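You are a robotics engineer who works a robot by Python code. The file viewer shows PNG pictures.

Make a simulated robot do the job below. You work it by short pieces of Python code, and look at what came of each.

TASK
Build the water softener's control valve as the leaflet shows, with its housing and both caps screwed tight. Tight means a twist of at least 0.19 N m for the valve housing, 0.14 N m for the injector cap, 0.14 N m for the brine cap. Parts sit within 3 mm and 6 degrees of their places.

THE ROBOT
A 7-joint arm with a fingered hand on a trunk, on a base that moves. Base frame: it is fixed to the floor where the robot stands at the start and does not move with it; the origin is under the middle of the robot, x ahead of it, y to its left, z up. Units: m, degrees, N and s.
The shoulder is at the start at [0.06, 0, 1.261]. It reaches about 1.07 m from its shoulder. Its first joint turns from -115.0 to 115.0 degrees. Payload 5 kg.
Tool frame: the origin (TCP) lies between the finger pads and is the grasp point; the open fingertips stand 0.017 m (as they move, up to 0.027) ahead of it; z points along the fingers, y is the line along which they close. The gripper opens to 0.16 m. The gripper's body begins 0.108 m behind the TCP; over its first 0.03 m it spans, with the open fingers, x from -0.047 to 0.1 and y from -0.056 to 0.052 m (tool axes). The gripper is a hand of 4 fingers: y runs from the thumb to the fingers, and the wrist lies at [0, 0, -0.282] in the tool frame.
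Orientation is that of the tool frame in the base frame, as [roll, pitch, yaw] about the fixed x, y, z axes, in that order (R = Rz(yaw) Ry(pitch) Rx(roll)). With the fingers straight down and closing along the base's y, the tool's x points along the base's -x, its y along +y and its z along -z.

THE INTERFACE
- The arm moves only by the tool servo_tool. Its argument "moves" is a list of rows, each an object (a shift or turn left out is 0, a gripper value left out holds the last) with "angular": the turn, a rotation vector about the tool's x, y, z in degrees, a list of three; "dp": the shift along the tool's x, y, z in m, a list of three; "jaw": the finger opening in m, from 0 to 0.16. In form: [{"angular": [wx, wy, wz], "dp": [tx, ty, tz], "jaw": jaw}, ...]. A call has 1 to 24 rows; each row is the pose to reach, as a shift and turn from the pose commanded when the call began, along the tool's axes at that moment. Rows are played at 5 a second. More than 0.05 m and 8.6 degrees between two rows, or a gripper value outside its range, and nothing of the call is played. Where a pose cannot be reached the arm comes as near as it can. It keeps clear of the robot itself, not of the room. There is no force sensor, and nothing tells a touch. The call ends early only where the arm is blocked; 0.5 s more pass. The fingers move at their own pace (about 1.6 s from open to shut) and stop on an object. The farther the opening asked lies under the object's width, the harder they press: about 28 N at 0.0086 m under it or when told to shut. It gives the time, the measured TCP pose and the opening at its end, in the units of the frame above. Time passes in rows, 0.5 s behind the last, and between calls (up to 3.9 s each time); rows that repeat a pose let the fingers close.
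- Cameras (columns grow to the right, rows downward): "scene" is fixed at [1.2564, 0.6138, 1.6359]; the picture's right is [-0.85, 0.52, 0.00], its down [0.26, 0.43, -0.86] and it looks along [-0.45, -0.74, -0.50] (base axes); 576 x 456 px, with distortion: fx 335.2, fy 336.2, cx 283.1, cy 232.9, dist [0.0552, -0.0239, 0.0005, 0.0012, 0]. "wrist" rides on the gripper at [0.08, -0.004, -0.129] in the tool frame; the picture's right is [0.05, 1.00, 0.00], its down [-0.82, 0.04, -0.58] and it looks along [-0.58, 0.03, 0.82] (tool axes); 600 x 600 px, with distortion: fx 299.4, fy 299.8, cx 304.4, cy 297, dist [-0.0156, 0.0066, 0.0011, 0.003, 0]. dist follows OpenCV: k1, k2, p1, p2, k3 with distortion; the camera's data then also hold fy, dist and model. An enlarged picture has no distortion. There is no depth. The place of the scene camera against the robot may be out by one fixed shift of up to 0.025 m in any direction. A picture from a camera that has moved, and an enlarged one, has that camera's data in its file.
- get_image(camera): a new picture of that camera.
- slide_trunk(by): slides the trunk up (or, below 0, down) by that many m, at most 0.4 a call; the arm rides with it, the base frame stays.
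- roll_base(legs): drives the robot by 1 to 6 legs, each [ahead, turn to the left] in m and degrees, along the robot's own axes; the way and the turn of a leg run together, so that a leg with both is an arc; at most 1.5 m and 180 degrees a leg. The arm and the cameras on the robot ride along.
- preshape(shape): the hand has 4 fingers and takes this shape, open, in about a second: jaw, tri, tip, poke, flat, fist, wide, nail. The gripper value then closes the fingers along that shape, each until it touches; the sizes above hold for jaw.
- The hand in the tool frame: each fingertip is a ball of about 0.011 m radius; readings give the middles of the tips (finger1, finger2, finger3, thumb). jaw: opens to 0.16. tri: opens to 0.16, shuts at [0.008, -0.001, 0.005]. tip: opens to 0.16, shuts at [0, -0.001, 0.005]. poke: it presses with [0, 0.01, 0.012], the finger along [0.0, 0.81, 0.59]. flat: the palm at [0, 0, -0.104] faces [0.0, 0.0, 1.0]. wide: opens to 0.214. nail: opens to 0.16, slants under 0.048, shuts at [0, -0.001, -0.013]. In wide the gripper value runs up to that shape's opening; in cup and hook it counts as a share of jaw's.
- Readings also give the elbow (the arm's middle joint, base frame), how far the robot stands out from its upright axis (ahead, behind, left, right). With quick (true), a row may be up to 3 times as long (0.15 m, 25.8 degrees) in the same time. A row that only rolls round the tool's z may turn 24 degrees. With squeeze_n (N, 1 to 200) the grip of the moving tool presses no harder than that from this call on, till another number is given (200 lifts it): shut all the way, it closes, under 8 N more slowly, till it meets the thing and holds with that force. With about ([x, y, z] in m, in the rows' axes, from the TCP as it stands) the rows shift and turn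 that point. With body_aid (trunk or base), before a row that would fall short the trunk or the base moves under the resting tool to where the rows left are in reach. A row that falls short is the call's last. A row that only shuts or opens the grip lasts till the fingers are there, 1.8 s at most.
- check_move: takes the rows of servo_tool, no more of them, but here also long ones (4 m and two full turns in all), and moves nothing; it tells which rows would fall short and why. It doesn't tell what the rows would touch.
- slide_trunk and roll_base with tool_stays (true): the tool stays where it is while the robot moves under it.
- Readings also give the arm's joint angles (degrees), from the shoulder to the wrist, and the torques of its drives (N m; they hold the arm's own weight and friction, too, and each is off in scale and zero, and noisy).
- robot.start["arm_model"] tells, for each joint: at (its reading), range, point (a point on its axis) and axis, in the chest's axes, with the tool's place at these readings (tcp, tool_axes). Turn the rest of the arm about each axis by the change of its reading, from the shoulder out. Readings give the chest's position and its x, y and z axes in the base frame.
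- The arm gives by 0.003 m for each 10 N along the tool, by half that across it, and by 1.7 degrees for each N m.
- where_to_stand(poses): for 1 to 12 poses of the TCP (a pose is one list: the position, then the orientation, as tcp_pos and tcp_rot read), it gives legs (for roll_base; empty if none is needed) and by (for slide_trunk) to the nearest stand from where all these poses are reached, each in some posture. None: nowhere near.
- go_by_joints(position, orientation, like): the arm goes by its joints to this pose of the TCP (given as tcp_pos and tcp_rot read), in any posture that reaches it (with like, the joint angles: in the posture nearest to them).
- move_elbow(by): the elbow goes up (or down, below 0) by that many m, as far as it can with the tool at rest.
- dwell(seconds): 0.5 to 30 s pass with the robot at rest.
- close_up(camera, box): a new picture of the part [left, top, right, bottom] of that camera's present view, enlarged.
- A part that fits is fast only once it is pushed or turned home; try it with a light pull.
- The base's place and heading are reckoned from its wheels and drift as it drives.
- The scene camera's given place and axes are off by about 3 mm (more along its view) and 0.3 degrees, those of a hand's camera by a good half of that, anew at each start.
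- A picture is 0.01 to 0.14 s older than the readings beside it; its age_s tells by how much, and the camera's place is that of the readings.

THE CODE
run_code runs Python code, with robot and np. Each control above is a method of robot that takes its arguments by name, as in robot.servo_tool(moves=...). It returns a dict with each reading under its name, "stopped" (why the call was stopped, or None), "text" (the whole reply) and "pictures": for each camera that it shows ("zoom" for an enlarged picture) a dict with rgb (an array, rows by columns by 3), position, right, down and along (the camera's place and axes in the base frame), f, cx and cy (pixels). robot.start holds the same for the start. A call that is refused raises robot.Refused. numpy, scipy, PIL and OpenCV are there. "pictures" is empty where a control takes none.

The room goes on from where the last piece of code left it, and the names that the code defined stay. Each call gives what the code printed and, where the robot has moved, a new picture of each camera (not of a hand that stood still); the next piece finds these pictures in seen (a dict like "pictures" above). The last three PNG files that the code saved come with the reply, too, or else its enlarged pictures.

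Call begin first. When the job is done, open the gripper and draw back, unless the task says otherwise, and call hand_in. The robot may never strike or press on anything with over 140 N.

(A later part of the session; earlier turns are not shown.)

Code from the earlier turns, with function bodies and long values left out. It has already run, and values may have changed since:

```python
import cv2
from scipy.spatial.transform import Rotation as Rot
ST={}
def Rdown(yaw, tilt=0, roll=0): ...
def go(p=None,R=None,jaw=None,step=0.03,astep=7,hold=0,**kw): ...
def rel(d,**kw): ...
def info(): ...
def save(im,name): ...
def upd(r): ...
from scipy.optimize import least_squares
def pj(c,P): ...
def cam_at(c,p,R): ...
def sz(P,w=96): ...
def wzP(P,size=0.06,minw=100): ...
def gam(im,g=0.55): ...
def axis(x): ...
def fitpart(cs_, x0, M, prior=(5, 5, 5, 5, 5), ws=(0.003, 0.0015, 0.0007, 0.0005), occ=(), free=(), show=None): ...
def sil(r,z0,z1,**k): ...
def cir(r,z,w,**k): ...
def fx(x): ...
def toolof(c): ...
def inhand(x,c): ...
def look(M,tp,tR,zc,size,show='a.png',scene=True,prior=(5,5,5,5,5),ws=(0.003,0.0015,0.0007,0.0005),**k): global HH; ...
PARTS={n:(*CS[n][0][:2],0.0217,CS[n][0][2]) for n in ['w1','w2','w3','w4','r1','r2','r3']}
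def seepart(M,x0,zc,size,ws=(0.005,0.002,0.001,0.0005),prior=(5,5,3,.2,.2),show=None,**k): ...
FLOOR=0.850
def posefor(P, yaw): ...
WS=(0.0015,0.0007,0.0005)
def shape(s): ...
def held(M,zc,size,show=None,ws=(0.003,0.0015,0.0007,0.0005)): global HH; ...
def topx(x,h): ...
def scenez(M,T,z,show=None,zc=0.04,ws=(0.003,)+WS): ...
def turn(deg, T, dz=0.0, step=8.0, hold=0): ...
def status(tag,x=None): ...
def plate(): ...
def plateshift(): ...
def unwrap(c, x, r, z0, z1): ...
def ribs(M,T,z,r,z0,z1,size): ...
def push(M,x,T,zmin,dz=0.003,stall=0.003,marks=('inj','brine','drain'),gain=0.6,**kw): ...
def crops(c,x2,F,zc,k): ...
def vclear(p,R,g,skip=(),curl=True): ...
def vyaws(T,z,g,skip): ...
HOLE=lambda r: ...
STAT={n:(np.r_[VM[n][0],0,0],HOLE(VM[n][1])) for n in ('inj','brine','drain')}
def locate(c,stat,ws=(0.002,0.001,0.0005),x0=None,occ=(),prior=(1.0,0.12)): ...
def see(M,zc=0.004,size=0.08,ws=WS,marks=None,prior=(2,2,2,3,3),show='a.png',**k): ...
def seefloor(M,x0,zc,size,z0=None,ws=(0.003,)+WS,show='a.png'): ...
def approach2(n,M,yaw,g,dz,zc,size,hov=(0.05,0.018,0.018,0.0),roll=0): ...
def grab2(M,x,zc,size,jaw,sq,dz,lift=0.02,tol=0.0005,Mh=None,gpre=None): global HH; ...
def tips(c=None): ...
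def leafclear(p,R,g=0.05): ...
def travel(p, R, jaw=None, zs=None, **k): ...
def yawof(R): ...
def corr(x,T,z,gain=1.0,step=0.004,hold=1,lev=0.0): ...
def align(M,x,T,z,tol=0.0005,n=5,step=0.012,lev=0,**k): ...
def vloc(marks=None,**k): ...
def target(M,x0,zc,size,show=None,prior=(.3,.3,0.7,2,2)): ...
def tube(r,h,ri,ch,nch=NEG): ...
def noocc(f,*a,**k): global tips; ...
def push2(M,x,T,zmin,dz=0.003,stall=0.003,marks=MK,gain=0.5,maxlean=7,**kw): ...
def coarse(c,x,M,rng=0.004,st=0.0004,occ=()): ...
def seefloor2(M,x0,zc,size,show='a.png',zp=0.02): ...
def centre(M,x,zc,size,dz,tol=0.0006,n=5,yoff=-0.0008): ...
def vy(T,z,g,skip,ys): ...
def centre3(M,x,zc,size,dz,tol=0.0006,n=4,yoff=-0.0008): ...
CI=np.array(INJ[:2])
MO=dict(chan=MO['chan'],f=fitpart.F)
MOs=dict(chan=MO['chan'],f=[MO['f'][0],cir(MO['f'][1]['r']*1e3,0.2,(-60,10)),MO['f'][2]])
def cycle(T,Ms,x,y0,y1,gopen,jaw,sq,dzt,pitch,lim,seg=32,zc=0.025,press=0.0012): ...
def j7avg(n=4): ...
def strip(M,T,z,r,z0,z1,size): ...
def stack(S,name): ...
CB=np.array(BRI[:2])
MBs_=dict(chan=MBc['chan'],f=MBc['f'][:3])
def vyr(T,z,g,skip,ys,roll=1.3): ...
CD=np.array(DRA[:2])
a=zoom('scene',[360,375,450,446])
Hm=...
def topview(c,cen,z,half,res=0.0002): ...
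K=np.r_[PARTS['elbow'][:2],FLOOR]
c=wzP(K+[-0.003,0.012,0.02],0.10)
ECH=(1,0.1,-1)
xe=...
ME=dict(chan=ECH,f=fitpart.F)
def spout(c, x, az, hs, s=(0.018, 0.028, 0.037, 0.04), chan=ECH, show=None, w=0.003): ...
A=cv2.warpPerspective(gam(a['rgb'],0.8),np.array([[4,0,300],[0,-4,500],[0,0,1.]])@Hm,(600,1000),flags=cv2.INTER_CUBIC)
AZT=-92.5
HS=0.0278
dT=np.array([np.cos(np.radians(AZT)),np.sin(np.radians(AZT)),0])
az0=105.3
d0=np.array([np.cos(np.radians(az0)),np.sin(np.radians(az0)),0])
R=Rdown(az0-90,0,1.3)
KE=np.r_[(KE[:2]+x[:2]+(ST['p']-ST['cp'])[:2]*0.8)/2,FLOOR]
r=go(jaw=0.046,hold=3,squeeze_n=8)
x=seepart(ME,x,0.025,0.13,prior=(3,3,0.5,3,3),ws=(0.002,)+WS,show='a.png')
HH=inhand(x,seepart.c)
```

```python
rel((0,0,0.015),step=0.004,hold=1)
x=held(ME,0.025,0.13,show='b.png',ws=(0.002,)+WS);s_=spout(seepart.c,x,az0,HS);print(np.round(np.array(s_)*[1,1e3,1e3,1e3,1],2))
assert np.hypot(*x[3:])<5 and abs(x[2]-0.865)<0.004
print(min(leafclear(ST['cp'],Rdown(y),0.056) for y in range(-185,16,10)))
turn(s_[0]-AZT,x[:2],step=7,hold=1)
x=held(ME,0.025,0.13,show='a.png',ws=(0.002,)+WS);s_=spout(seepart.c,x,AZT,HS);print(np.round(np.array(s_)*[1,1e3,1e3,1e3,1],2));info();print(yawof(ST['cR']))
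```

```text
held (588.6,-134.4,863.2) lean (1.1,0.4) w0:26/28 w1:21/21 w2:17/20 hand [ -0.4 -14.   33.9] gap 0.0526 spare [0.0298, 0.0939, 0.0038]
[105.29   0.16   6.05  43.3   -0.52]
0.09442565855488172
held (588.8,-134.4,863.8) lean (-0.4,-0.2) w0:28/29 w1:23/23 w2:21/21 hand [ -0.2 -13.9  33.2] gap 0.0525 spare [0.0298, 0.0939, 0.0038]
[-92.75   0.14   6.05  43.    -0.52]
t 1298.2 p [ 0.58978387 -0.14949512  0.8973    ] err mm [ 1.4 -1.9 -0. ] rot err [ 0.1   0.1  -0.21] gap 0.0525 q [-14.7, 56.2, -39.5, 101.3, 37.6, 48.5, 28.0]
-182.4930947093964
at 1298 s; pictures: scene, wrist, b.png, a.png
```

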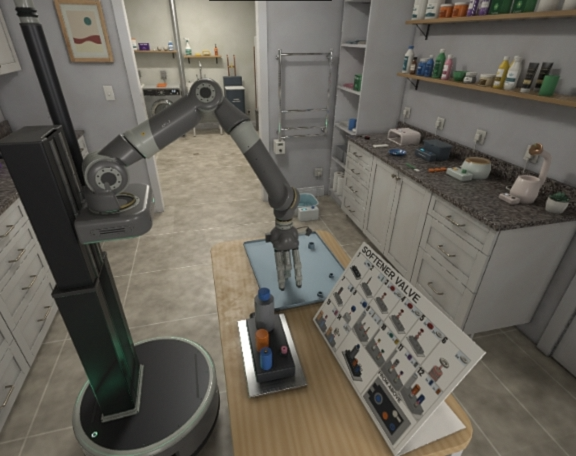

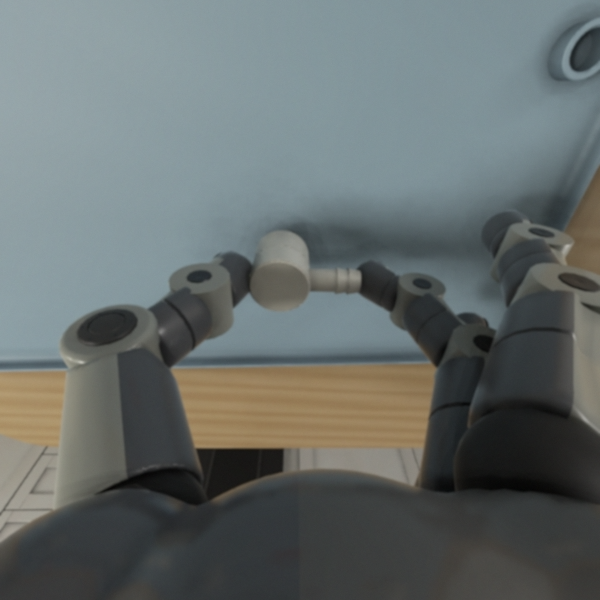

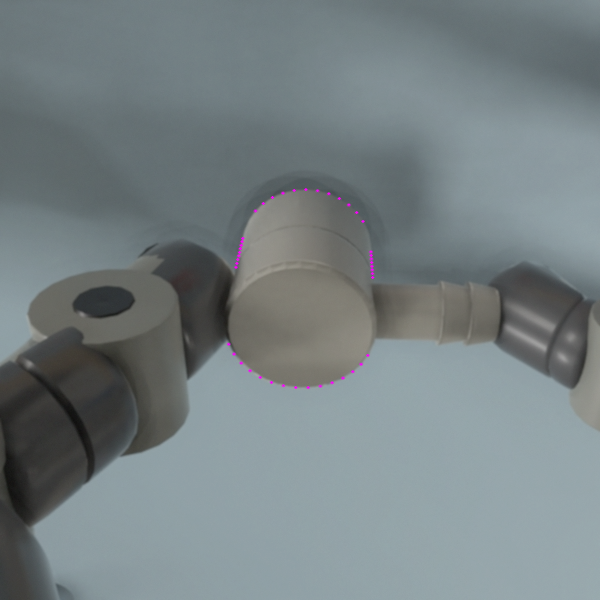

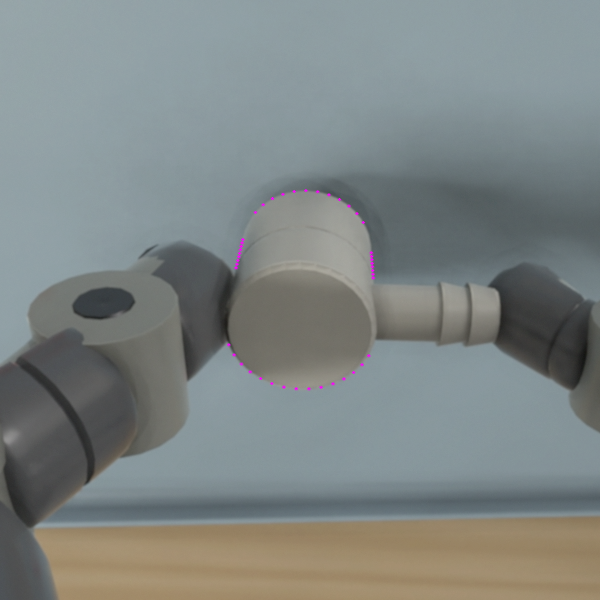

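```python
PARTS.pop('elbow');PARTS.pop('spout')
P,R=posefor(np.r_[CD,0.935],AZT-90)
print([round(vclear(np.r_[P[:2],z],R,0.056,('drain',))[0]*1e3) for z in np.arange(0.97,1.1,0.02)])
travel(P,R,zs=1.10)
HE=HH.copy()
MEv=dict(chan=(1,1,1),f=[dict(ME['f'][0],cam='wrist'),ME['f'][1],sil(ME['f'][2]['r']*1e3,3,17)])
MK4=('foot','bcap','drainnear')
x=see(MEv,zc=0.012,size=0.12,marks=MK4,ws=(0.0015,)+WS[1:],prior=(1.5,1.5,1.5,2,2))
print(np.round(np.array(spout(look.cs[0],x,AZT,HS,chan=(1,1,1)))*[1,1e3,1e3,1e3,1],2))
```

```text
[23, 29, 39, 49, 59, 68, 78]
part (488.6,-513.9,935.1) lean (0.2,-0.0) w0:24/29 w1:23/23 w2:34/34 s1:0/3 | hand [  0.4 -13.7  32.4]
    arm [ 0.7 -3.4 -0.7] read [ 0.  -1.7  0.7] {'foot': [17, 19], 'bcap': [56, 65], 'drainnear': [24, 32]} tq [-29.35, -8.36] gap 0.0525
[-92.5   -0.     6.15  42.8   -0.53]
at 1304 s; pictures: scene, wrist, a.png
```

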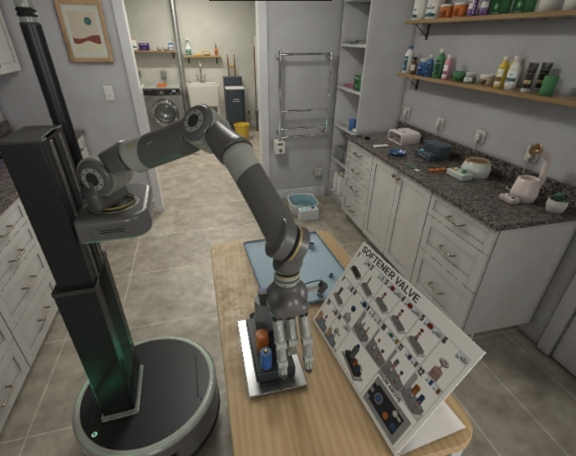

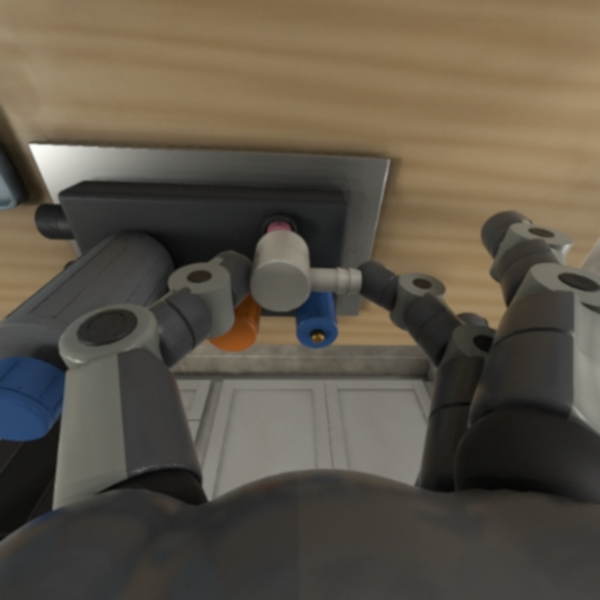

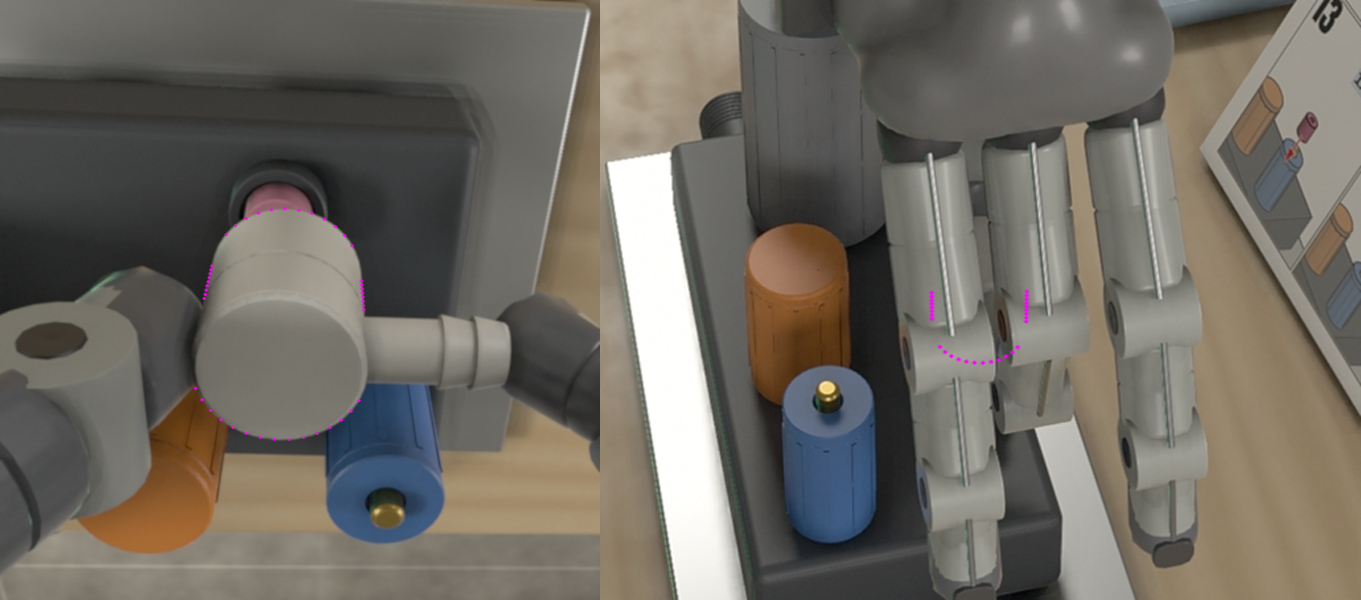

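```python
rel((0,0,0.03),step=0.012)
xc=np.r_[x[:2],0]
cl=[vclear(np.r_[(xc+Rot.from_euler('z',a_,degrees=True).apply(ST['cp']*[1,1,0]-xc))[:2],ST['cp'][2]],Rot.from_euler('z',a_,degrees=True)*ST['cR'],0.056,('drain',)) for a_ in range(0,61,10)];print(cl)
assert min(a_[0] for a_ in cl)>0.01
turn(-58,x[:2],step=7)
MEs=dict(chan=(1,1,1),f=[ME['f'][0],ME['f'][1],sil(ME['f'][2]['r']*1e3,3,17)])
x=see(MEs,zc=0.015,size=0.10,marks=MK4,ws=(0.0015,)+WS[1:],prior=(1.5,1.5,1.5,2,2))
xx=fitpart(look.cs,x,MEs,occ=tips(look.cs[0]),prior=(2,2,2,2,2),ws=(0.001,0.0007,0.0005),free=[((0,1,2),'r'),(0,'z')],show='a.png')
print(fx(xx),fitpart.q,fitpart.y[5:],(inhand(xx,look.cs[0])*1e3).round(1),(HE*1e3).round(1))
```

```text
[(0.03305979989843563, 'knob'), (0.029460518187881618, 'knob'), (0.02910821766174511, 'knob'), (0.03205387928372612, 'knob'), (0.03269951014508661, 'throat'), (0.03172910856741322, 'throat'), (0.03157447739578162, 'throat')]
part (486.2,-514.3,967.7) lean (-0.7,-0.7) w0:27/27 w1:23/23 w2:26/26 s0:12/17 s1:16/16 s2:12/22 | hand [  0.1 -13.8  33.4]
    arm [ 1.1 -1.5  2.8] read [ 1.2 -0.1  1.4] {'foot': [14, 20], 'drainnear': [23, 36]} tq [-28.89, -10.15] gap 0.0525
(486.3,-514.3,967.9) lean (-1.0,-1.1) w0:27/27 w1:23/23 w2:25/25 s0:14/17 s1:16/16 s2:11/21 [ 0.0616669  -0.47609838] [   0.2  -13.8   33.2  -33.4   22.9 -999.2] [  -0.2  -13.9   33.2   -7.7   26.  -999.6]
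at 1307 s; pictures: scene, wrist, a.png
```

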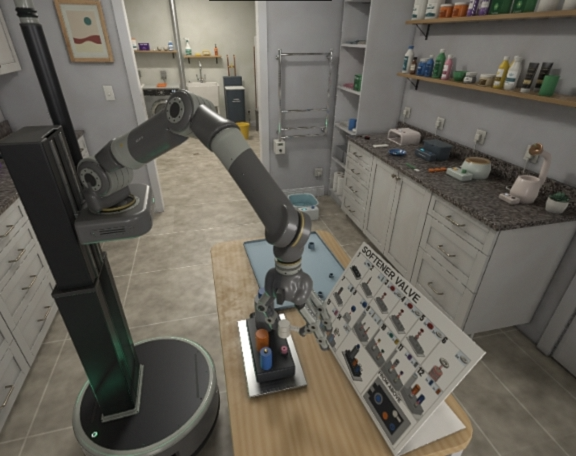

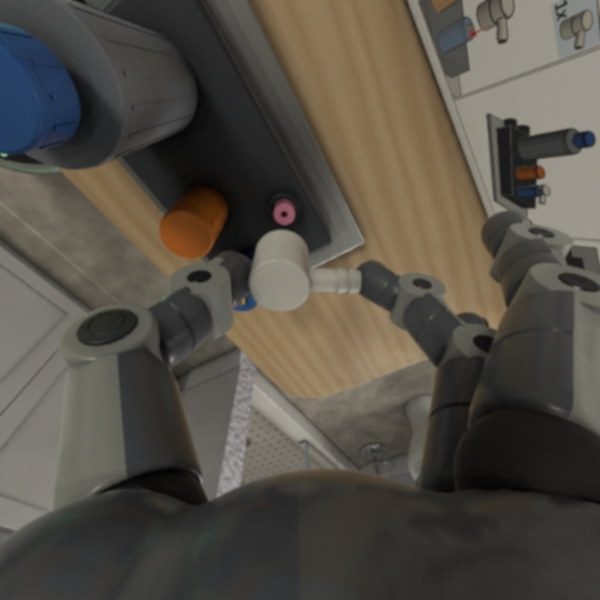

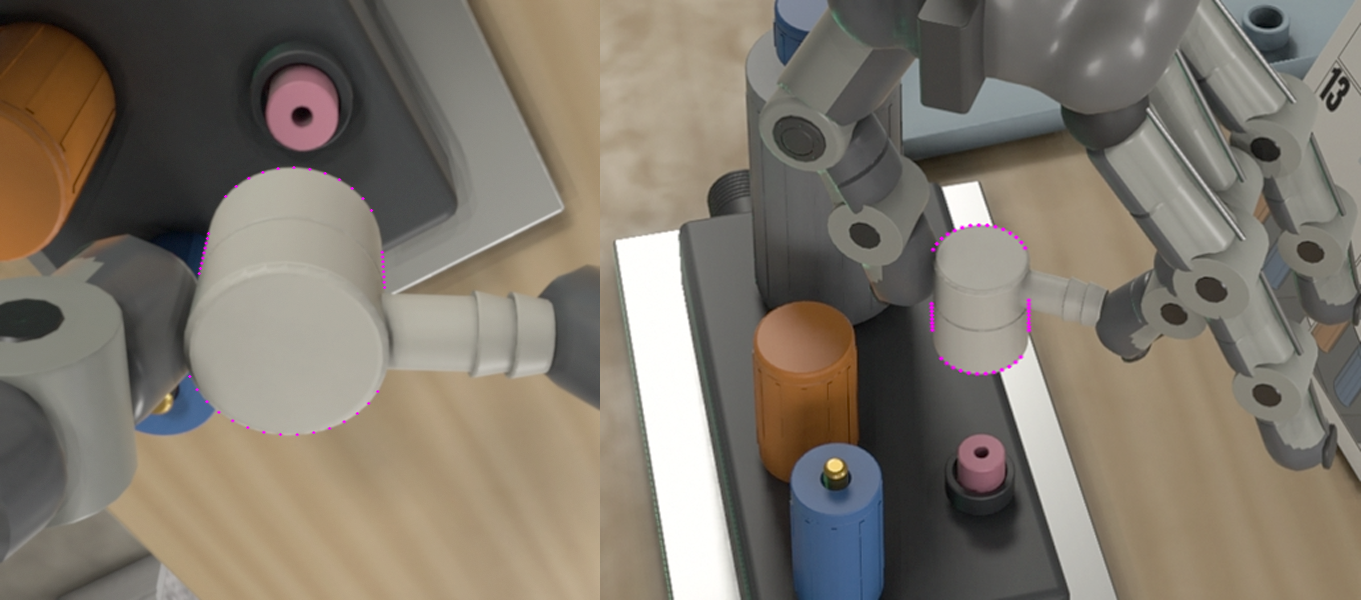

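```python
HH=inhand(x,look.cs[0]);HH[3:]=(HH[3:]+HE[3:])/2;HE=HH.copy()
turn(58,x[:2],step=7)
P,R=posefor(np.r_[CD,0.925],AZT-90);go(np.r_[P[:2],ST['cp'][2]],R);go(P,R,step=0.012)
kw=dict(zc=0.012,size=0.12,marks=MK4,ws=(0.001,0.0007,0.0005),prior=(.06,.06,.06,.3,.3),scene=False)
x=see(MEs,**kw)
x=align(MEs,x,CD,0.913,tol=0.0007,n=4,step=0.006,**kw)
print(np.round(np.array(spout(look.cs[0],x,AZT,HS,chan=(1,1,1)))*[1,1e3,1e3,1e3,1],2))
kw['marks']=('foot','bcap')
x=align(MEs,x,CD,0.9025,tol=0.0005,n=5,step=0.005,**kw)
print(np.round(np.array(spout(look.cs[0],x,AZT,HS,chan=(1,1,1)))*[1,1e3,1e3,1e3,1],2))
```

```text
part (489.0,-512.2,925.4) lean (-0.3,-0.1) w0:26/28 w1:23/23 w2:34/34 | hand [  0.2 -13.8  33.3]
    arm [ 1.6 -1.9  0.3] read [ 1.1 -0.4  0.5] {'foot': [15, 17], 'bcap': [64, 65], 'drainnear': [22, 33]} tq [-29.89, -8.19] gap 0.0525
part (486.2,-511.9,914.3) lean (-0.4,-0.1) w0:27/28 w1:23/23 w2:34/34 | hand [  0.2 -13.8  33.3]
    arm [-0.  -2.8  1.6] read [-0.2 -1.7  1.3] {'foot': [14, 17], 'bcap': [64, 65], 'drainnear': [22, 26]} tq [-29.5, -8.32] gap 0.0525
part (488.4,-510.2,912.1) lean (-0.5,0.0) w0:28/28 w1:23/23 w2:34/34 | hand [  0.2 -13.8  33.3]
    arm [ 1.3 -2.4  0.8] read [ 1.  -2.2  0.9] {'foot': [15, 19], 'bcap': [63, 65], 'drainnear': [3, 24]} tq [-29.4, -8.22] gap 0.0525
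part (488.3,-510.1,912.0) lean (-0.4,-0.0) w0:27/28 w1:23/23 w2:34/34 | hand [  0.2 -13.8  33.3]
    arm [ 2.  -2.1 -0.2] read [ 0.1 -1.4 -0.2] {'foot': [16, 18], 'bcap': [61, 65], 'drainnear': [4, 25]} tq [-29.8, -8.06] gap 0.0525
part (486.2,-509.8,912.2) lean (-0.5,-0.1) w0:27/28 w1:23/23 w2:34/34 | hand [  0.2 -13.8  33.3]
    arm [ 0.7 -1.6 -1. ] read [ 1.4 -1.1 -0.1] {'foot': [15, 17], 'bcap': [63, 65], 'drainnear': [23, 26]} tq [-29.51, -8.3] gap 0.0525
[-92.99   0.32   6.2   43.1   -0.54]
part (487.9,-509.5,903.7) lean (-0.4,0.0) w0:28/28 w1:23/23 w2:34/34 | hand [  0.2 -13.8  33.3]
    arm [ 1.6 -0.9  0.2] read [ 0.7 -0.7  1.3] {'foot': [14, 16], 'bcap': [64, 65]} tq [-28.73, -8.41] gap 0.0525
part (486.9,-510.5,901.9) lean (-0.4,0.0) w0:28/28 w1:23/23 w2:34/34 | hand [  0.2 -13.8  33.2]
    arm [ 1.1 -1.3 -0.4] read [ 0.6  0.5 -0. ] {'foot': [15, 17], 'bcap': [64, 65]} tq [-29.9, -8.15] gap 0.0525
[-93.05   0.34   6.2   43.1   -0.54]
at 1315 s; pictures: scene, wrist, a.png
```

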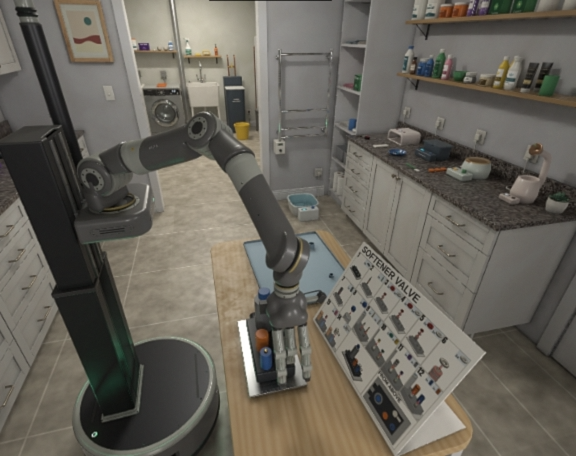

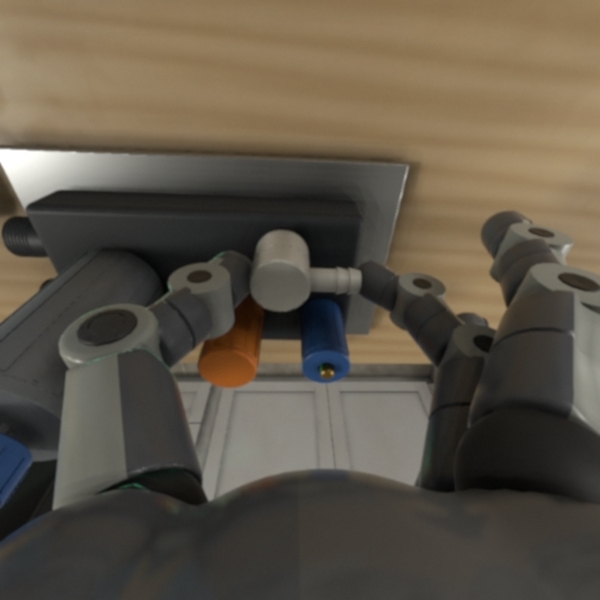

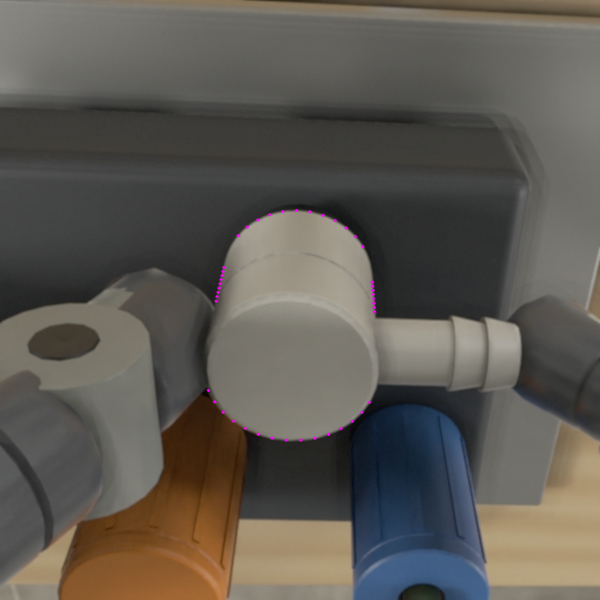

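```python
kw['prior']=(.5,.5,.5,2,2)
x=push2(MEs,x,CD,0.890,dz=0.002,stall=0.003,gain=0.6,maxlean=4,**kw)
print(np.round(np.array(spout(look.cs[0],x,AZT,HS,chan=(1,1,1)))*[1,1e3,1e3,1e3,1],2))
```

```text
part (487.6,-511.2,901.6) lean (0.1,0.0) w0:29/29 w1:23/23 w2:34/34 | hand [  0.4 -13.8  32.8]
    arm [ 1.4 -2.   0.8] read [ 1.7 -1.2 -0.4] {'foot': [13, 16], 'bcap': [65, 65]} tq [-29.32, -8.31] gap 0.0525
part (487.9,-510.1,899.3) lean (0.3,0.1) w0:28/29 w1:23/23 w2:34/34 | hand [  0.4 -13.8  32.7]
    arm [ 1.9 -1.4  0.4] read [ 1.2  0.7 -0.5] {'foot': [13, 15], 'bcap': [65, 65]} tq [-29.21, -8.35] gap 0.0525
part (487.5,-511.2,896.8) lean (0.5,0.0) w0:29/29 w1:23/23 w2:34/34 | hand [  0.4 -13.8  32.6]
    arm [ 1.8 -2.4 -0.2] read [ 0.9 -1.3  1.5] {'foot': [13, 15], 'bcap': [65, 65]} tq [-30.01, -7.77] gap 0.0525
part (487.0,-510.2,894.4) lean (0.5,0.0) w0:28/29 w1:23/23 w2:34/34 | hand [  0.5 -13.8  32.5]
    arm [ 1.4 -1.9 -0.6] read [ 1.  -0.7  0.6] {'foot': [14, 17], 'bcap': [61, 65]} tq [-29.88, -7.78] gap 0.0525
part (487.3,-509.9,893.6) lean (0.7,-0.0) w0:28/29 w1:23/23 w2:34/34 | hand [  0.4 -13.8  32.5]
    arm [ 1.6 -1.5  0.5] read [ 1.4 -0.7  0.1] {'foot': [12, 15], 'bcap': [59, 65]} tq [-29.6, -8.34] gap 0.0525
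part (487.9,-510.1,892.7) lean (-0.1,-0.1) w0:27/29 w1:23/23 w2:34/34 | hand [  0.7 -13.8  32.2]
    arm [ 1.8 -1.4  1.4] read [ 1.  -1.2  2.1] {'foot': [13, 15], 'bcap': [58, 65]} tq [-27.63, -7.68] gap 0.0525
asked z 889.9
[-93.03   0.14   6.2   42.8   -0.54]
at 1318 s; pictures: scene, wrist, a.png
```

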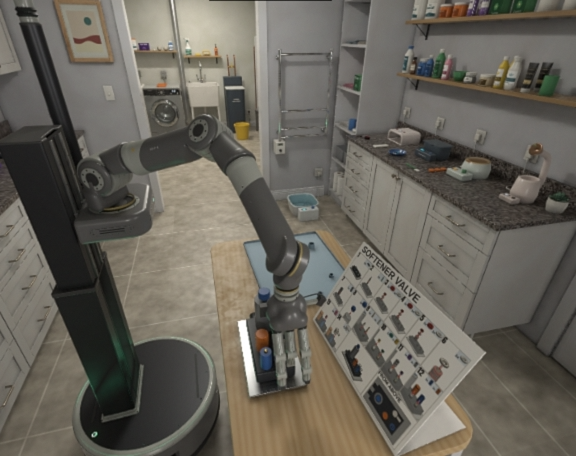

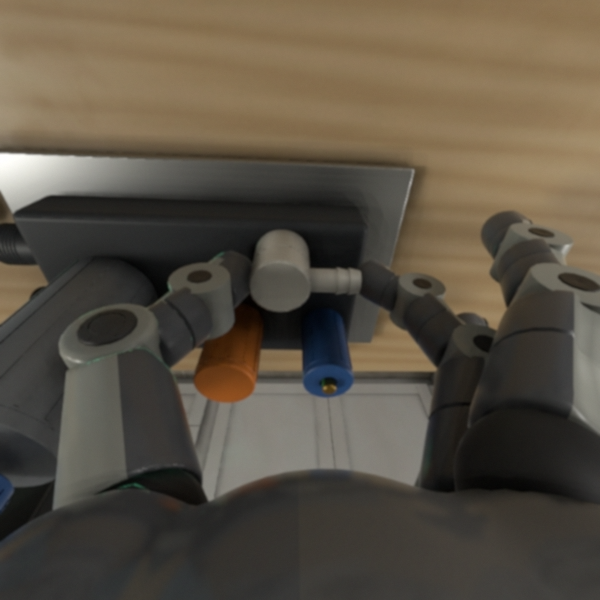

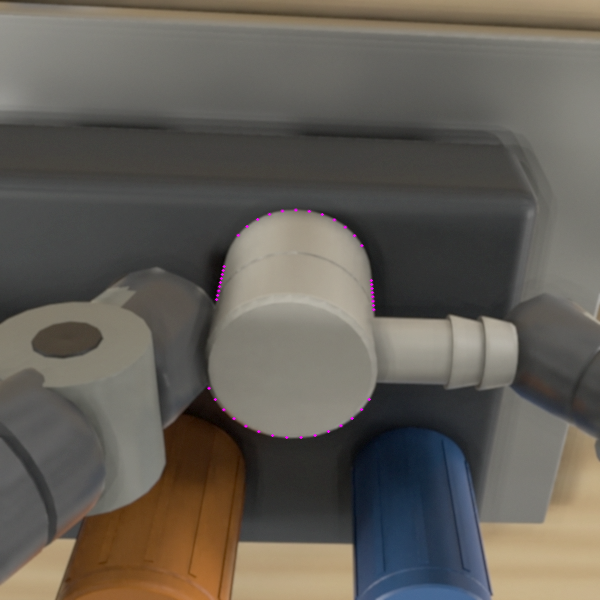

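```python
for i in range(2):
    rel((0,0,-0.0016));x=see(MEs,**kw)
print(np.round(np.array(spout(look.cs[0],x,AZT,HS,chan=(1,1,1)))*[1,1e3,1e3,1e3,1],2))
rel((0,0,0.0032));go(jaw=0.067,hold=3);status('open')
rel((0,0,0.035),step=0.007)
go(np.r_[CD+[0.004,-0.004],0.995],step=0.015);go(None,Rdown(-128))
STAT.pop('drain',None);STAT.pop('drainrim',None);STAT.pop('drainnear',None)
STAT['ocap']=(np.r_[CI,0.8915,0,0],dict(chan=MO['chan'],f=[MO['f'][1],sil(17.6,6,30)]))
def checkelbow(show='a.png'):
    vloc(('foot','bcap','ocap'));print(vloc.x.round(1),locate.q)
    xe=target(MEs,np.r_[CD,0.8915,0,0],0.018,0.11,show=show,prior=(1,1,2,1.5,1.5))
    c=cam_at(wzP(xe[:3]+[0,-0.015,0.025],0.09),*toolof(vloc.c))
    print('spout',np.round(np.array(spout(c,xe,AZT,HS,chan=(1,1,1),show='b.png'))*[1,1e3,1e3,1e3,1],2));return xe
xe=checkelbow()
```

```text
part (487.8,-510.4,892.7) lean (-0.2,-0.0) w0:28/29 w1:23/23 w2:34/34 | hand [  0.7 -13.8  31.9]
    arm [ 1.8 -1.7  2.6] read [ 0.9 -1.3  3.4] {'foot': [13, 15], 'bcap': [59, 65]} tq [-26.02, -7.21] gap 0.0524
part (487.8,-510.4,892.7) lean (-0.1,-0.0) w0:28/29 w1:23/23 w2:34/34 | hand [  0.7 -13.8  31.6]
    arm [ 1.8 -1.6  4. ] read [ 0.7 -1.   4.8] {'foot': [12, 15], 'bcap': [58, 65]} tq [-25.25, -5.69] gap 0.0524
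[-93.07   0.21   6.15  42.8   -0.54]
open  tq -29.47 -8.14 j7 -0.24 q7 0.8 err [ 1.3 -1.   1.7] yaw err -0.1 gap 0.067 tipx -0.0003 0.0005
[-0.2 -2.5  1.  -0.  -0.1 -0. ] {'foot': [17, 19], 'bcap': [31, 31], 'ocap': [78, 83]}
target (487.5,-510.4,891.6) lean (-0.4,-0.6) w0:29/29 w1:23/23 w2:34/34 s0:20/21 s1:13/19 s2:25/31
spout [-92.8    0.06   6.15  46.3   -0.23]
at 1326 s; pictures: scene, wrist, a.png, b.png
```

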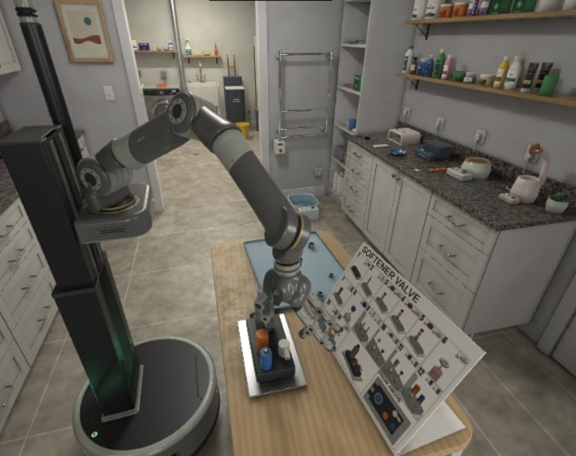

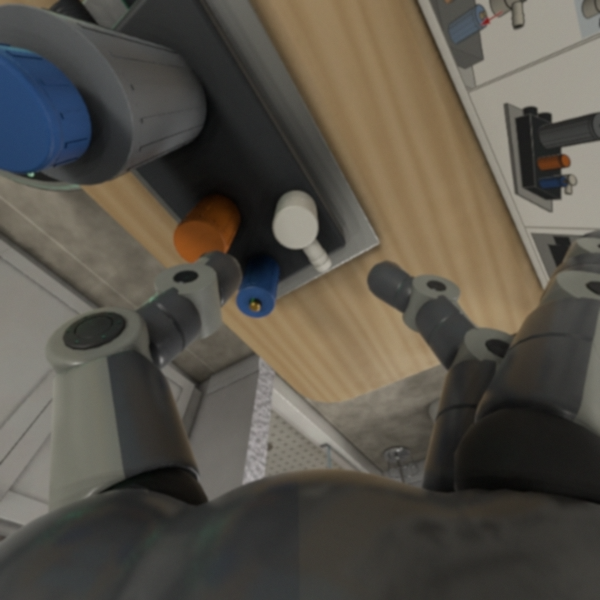

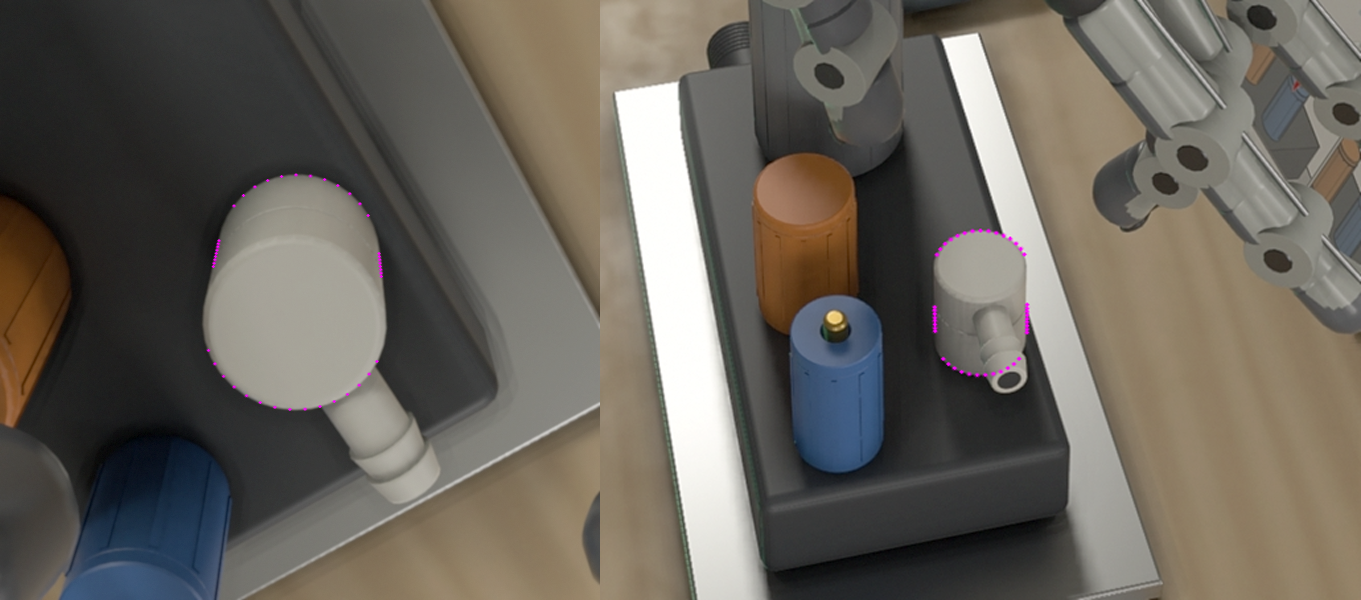

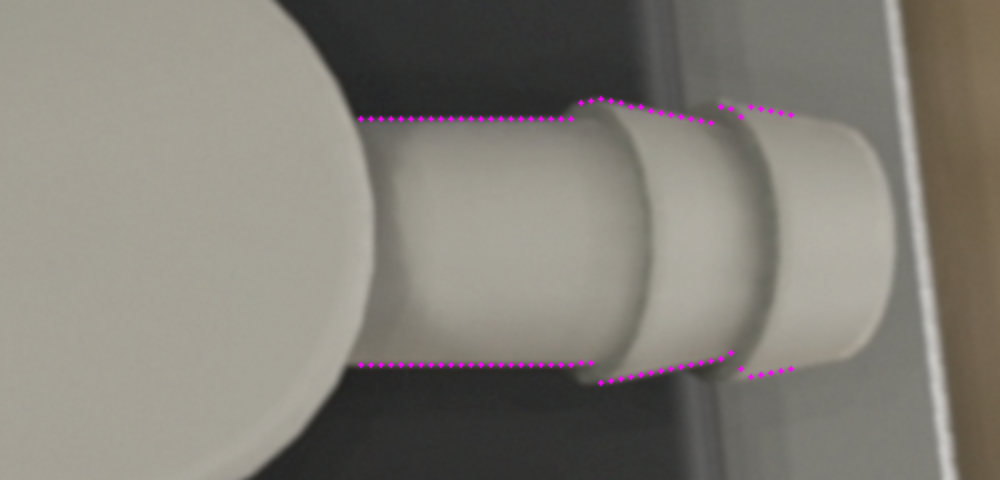

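```python
R=Rdown(AZT-90,0,1.3);G=np.r_[CD,0.8915+0.0332]+dT*0.014-[0.001,-0.0015,0]
go(np.r_[G[:2],0.995],R);go(G+[0,0,0.02],step=0.012)
def seated(show=None):
    vloc(('foot','bcap'));c=cam_at(wzP(np.r_[CD,0.91],0.12),*toolof(vloc.c))
    xx=fitpart([c],np.r_[CD,0.892,0,0],MEs,occ=tips(c),prior=(.1,.1,4,.5,.5),ws=(0.002,)+WS,show=show)
    print(fx(xx),fitpart.q,'hand z',round(toolof(vloc.c)[0][2]*1e3,1),'tq',ST['r']['joint torques'][1:4:2],'gap',ST['r']['finger_gap']);return xx
seated();go(G,step=0.007);seated()
for i in range(3):
    off=np.r_[CD,0.8915+0.0332]+dT*0.014-toolof(vloc.c)[0];print((off*1e3).round(1))
    if np.linalg.norm(off)<0.001: break
    rel(off*0.7);seated()
go(jaw=0.048,hold=3,squeeze_n=4);seated()
for i in range(2):
    rel((0,0,0.002),hold=1);xx=seated('a.png')
```

```text
(487.4,-510.4,892.5) lean (0.0,-0.1) w0:29/29 w1:23/23 w2:34/34 hand z 944.8 tq [-29.74, -7.91] gap 0.0671
(487.6,-510.4,892.3) lean (-0.3,-0.1) w0:29/29 w1:23/23 w2:34/34 hand z 924.8 tq [-29.68, -7.72] gap 0.0671
[ 0.4  0.1 -0.1]
(487.6,-510.4,892.1) lean (-0.3,-0.2) w0:28/29 w1:23/23 w2:34/34 hand z 925.0 tq [-29.83, -8.14] gap 0.0539
(487.5,-510.5,892.3) lean (-0.3,-0.3) w0:28/28 w1:23/23 w2:34/34 hand z 925.3 tq [-32.14, -8.94] gap 0.0537
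(487.5,-510.4,892.1) lean (-0.4,-0.3) w0:27/27 w1:23/23 w2:34/34 hand z 927.9 tq [-32.1, -9.09] gap 0.0535
at 1334 s; pictures: scene, wrist, a.png
```

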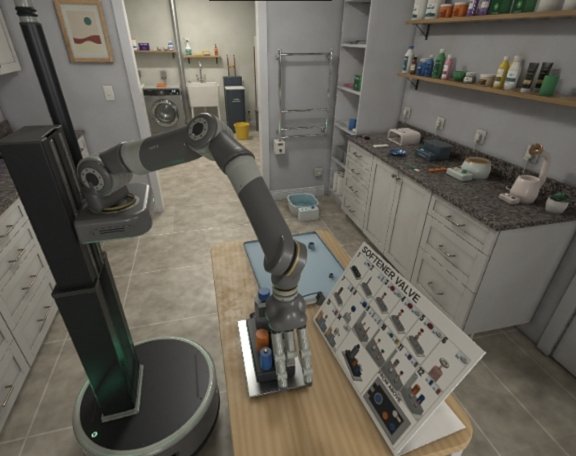

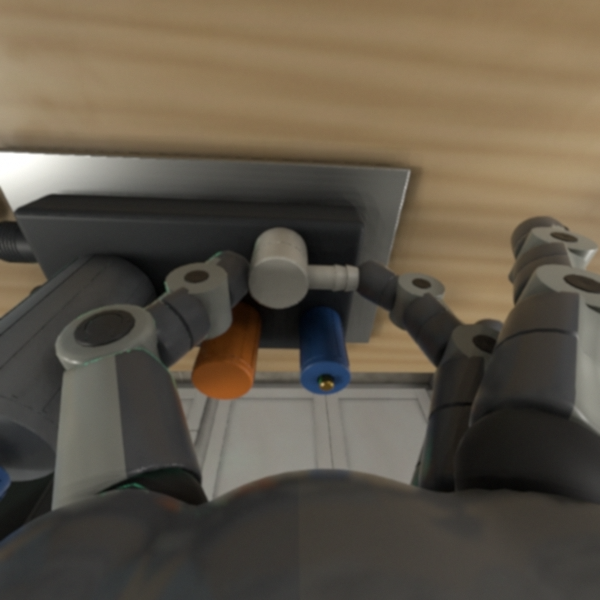

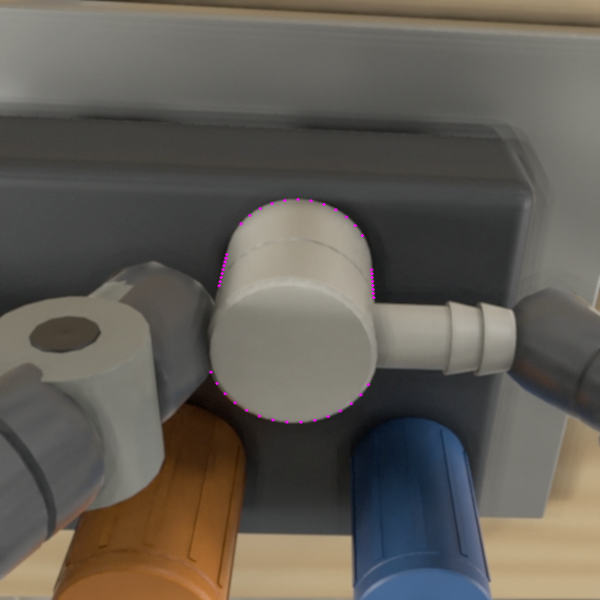

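```python
go(jaw=0.068,hold=3);rel((0,0,0.03),step=0.007)
go(np.r_[CD+[0.004,-0.004],0.995],step=0.015);go(None,Rdown(-128))
xe=checkelbow()
go(np.r_[0.47,-0.50,1.09],step=0.025);go(None,Rdown(-110))
travel(np.r_[0.56,-0.10,1.12],Rdown(-100),zs=1.12)
shape('jaw');go(jaw=0.12,hold=5)
print('plate shift px',plateshift())
s_=sz(np.r_[0.455,-0.45,0.94],110);save(gam(s_['rgb'],0.8),'c.png')
print('orange',fx(scenez(MOs,CI,0.8915,zc=0.025,ws=(0.0015,0.0007,0.0005))),'blue',fx(scenez(MBs_,CB,0.891,zc=0.025,ws=(0.0015,0.0007,0.0005))))
info()
```

```text
[ 1.2 -1.7  0.3 -0.  -0.1 -0. ] {'foot': [13, 20], 'bcap': [39, 39], 'ocap': [79, 83]}
target (487.5,-510.4,891.6) lean (-0.4,-0.6) w0:29/29 w1:23/23 w2:34/34 s0:20/20 s1:13/18 s2:24/31
spout [-92.82   0.08   6.15  46.1   -0.23]
plate shift px [-0.   0.   0.1  0.3]
orange (434.2,-477.6,891.5) lean (0.0,-0.0) blue (431.3,-536.2,890.8) lean (0.6,-0.0)
t 1348.7 p [ 0.56060059 -0.10108824  1.1214    ] err mm [ 0.6 -1.1  1.4] rot err [ 0.06 -0.21  0.1 ] gap 0.1189 q [-7.9, 22.1, -23.3, 106.8, -6.0, 62.2, -27.4]
at 1349 s; pictures: scene, wrist, a.png, b.png, c.png
```

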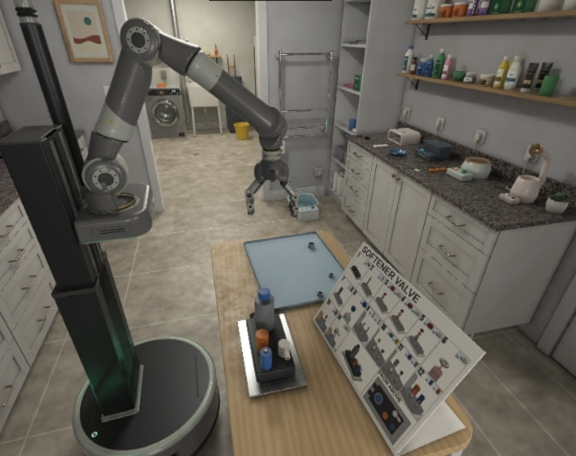

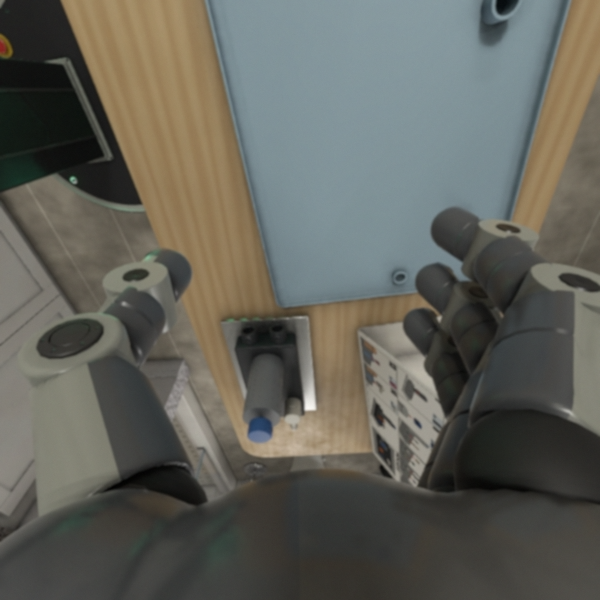

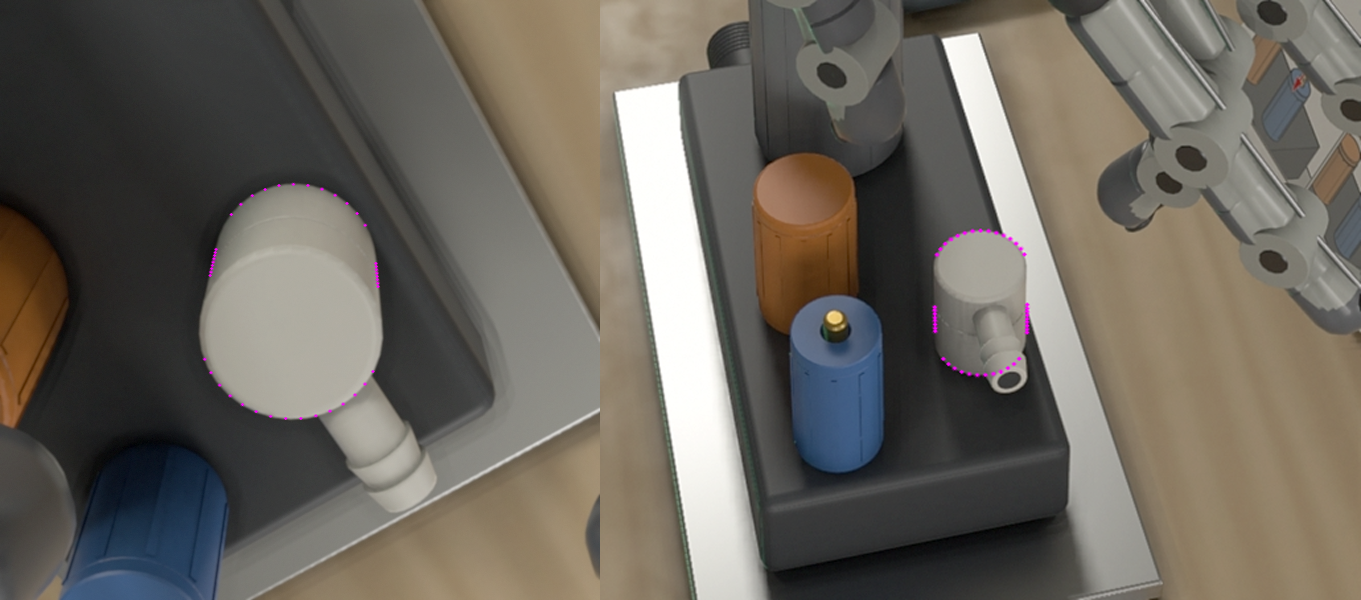

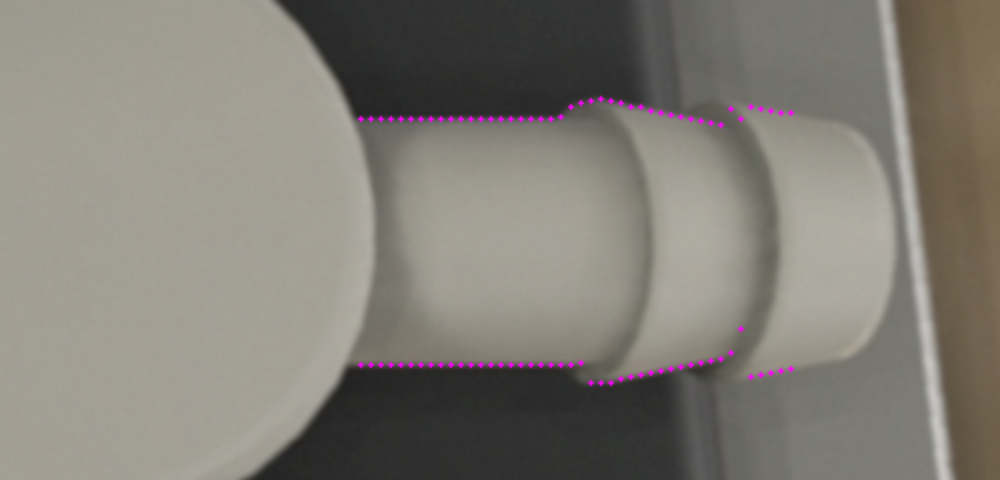

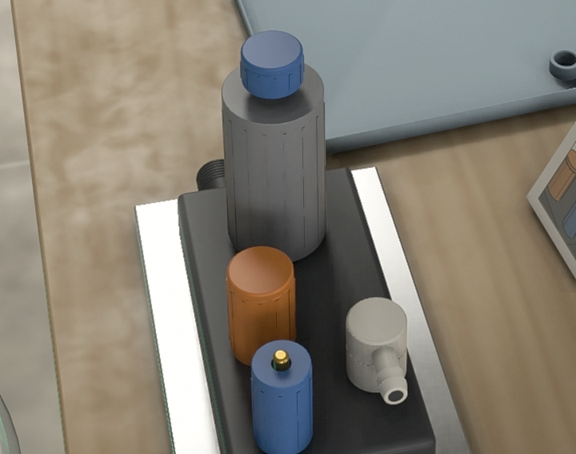

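```python
upd(robot.dwell(seconds=2))
now=robot.get_image(camera='scene')['pictures']['scene']['rgb'];st=robot.start['pictures']['scene']['rgb']
save(np.hstack([cv2.resize(i_[200:456,190:500],None,fx=2.2,fy=2.2,interpolation=cv2.INTER_CUBIC) for i_ in (st,now)]),'a.png')
save(np.clip(np.abs(cv2.GaussianBlur(now,(0,0),1).astype(int)-cv2.GaussianBlur(st,(0,0),1))*3,0,255).astype(np.uint8),'b.png')
```

```text
at 1351 s; pictures: scene, wrist, a.png, b.png
```

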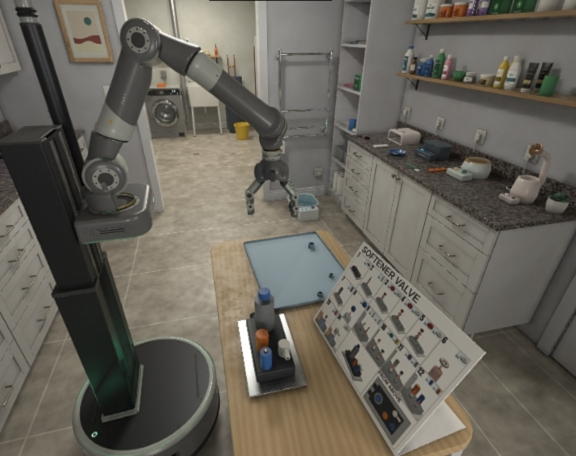

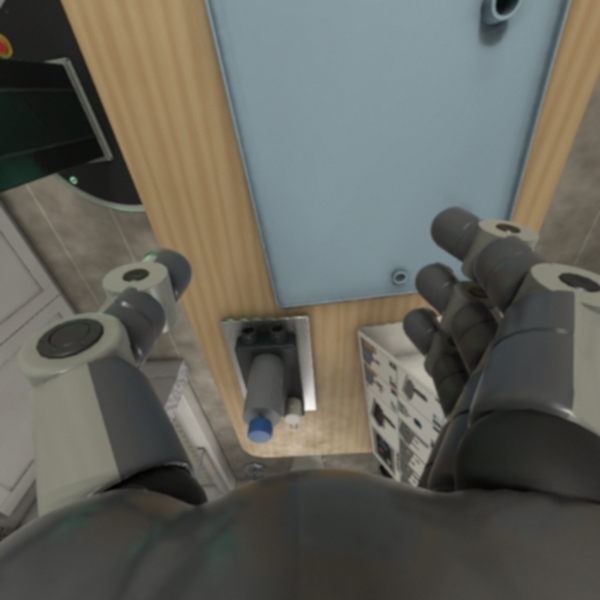

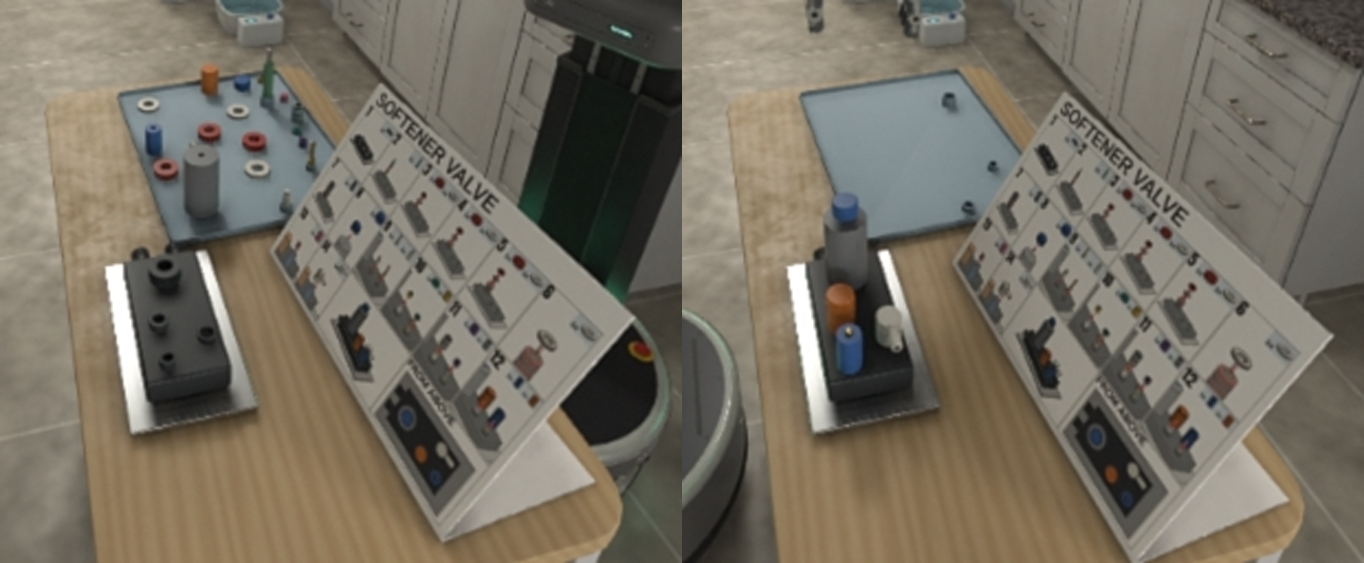

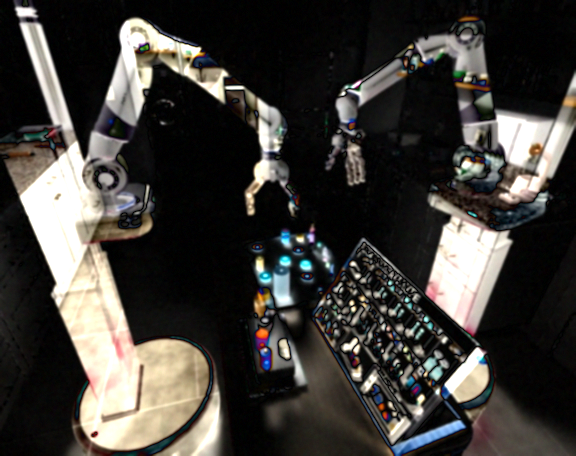

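Request:
hand_in()

```text
Handed in.
```

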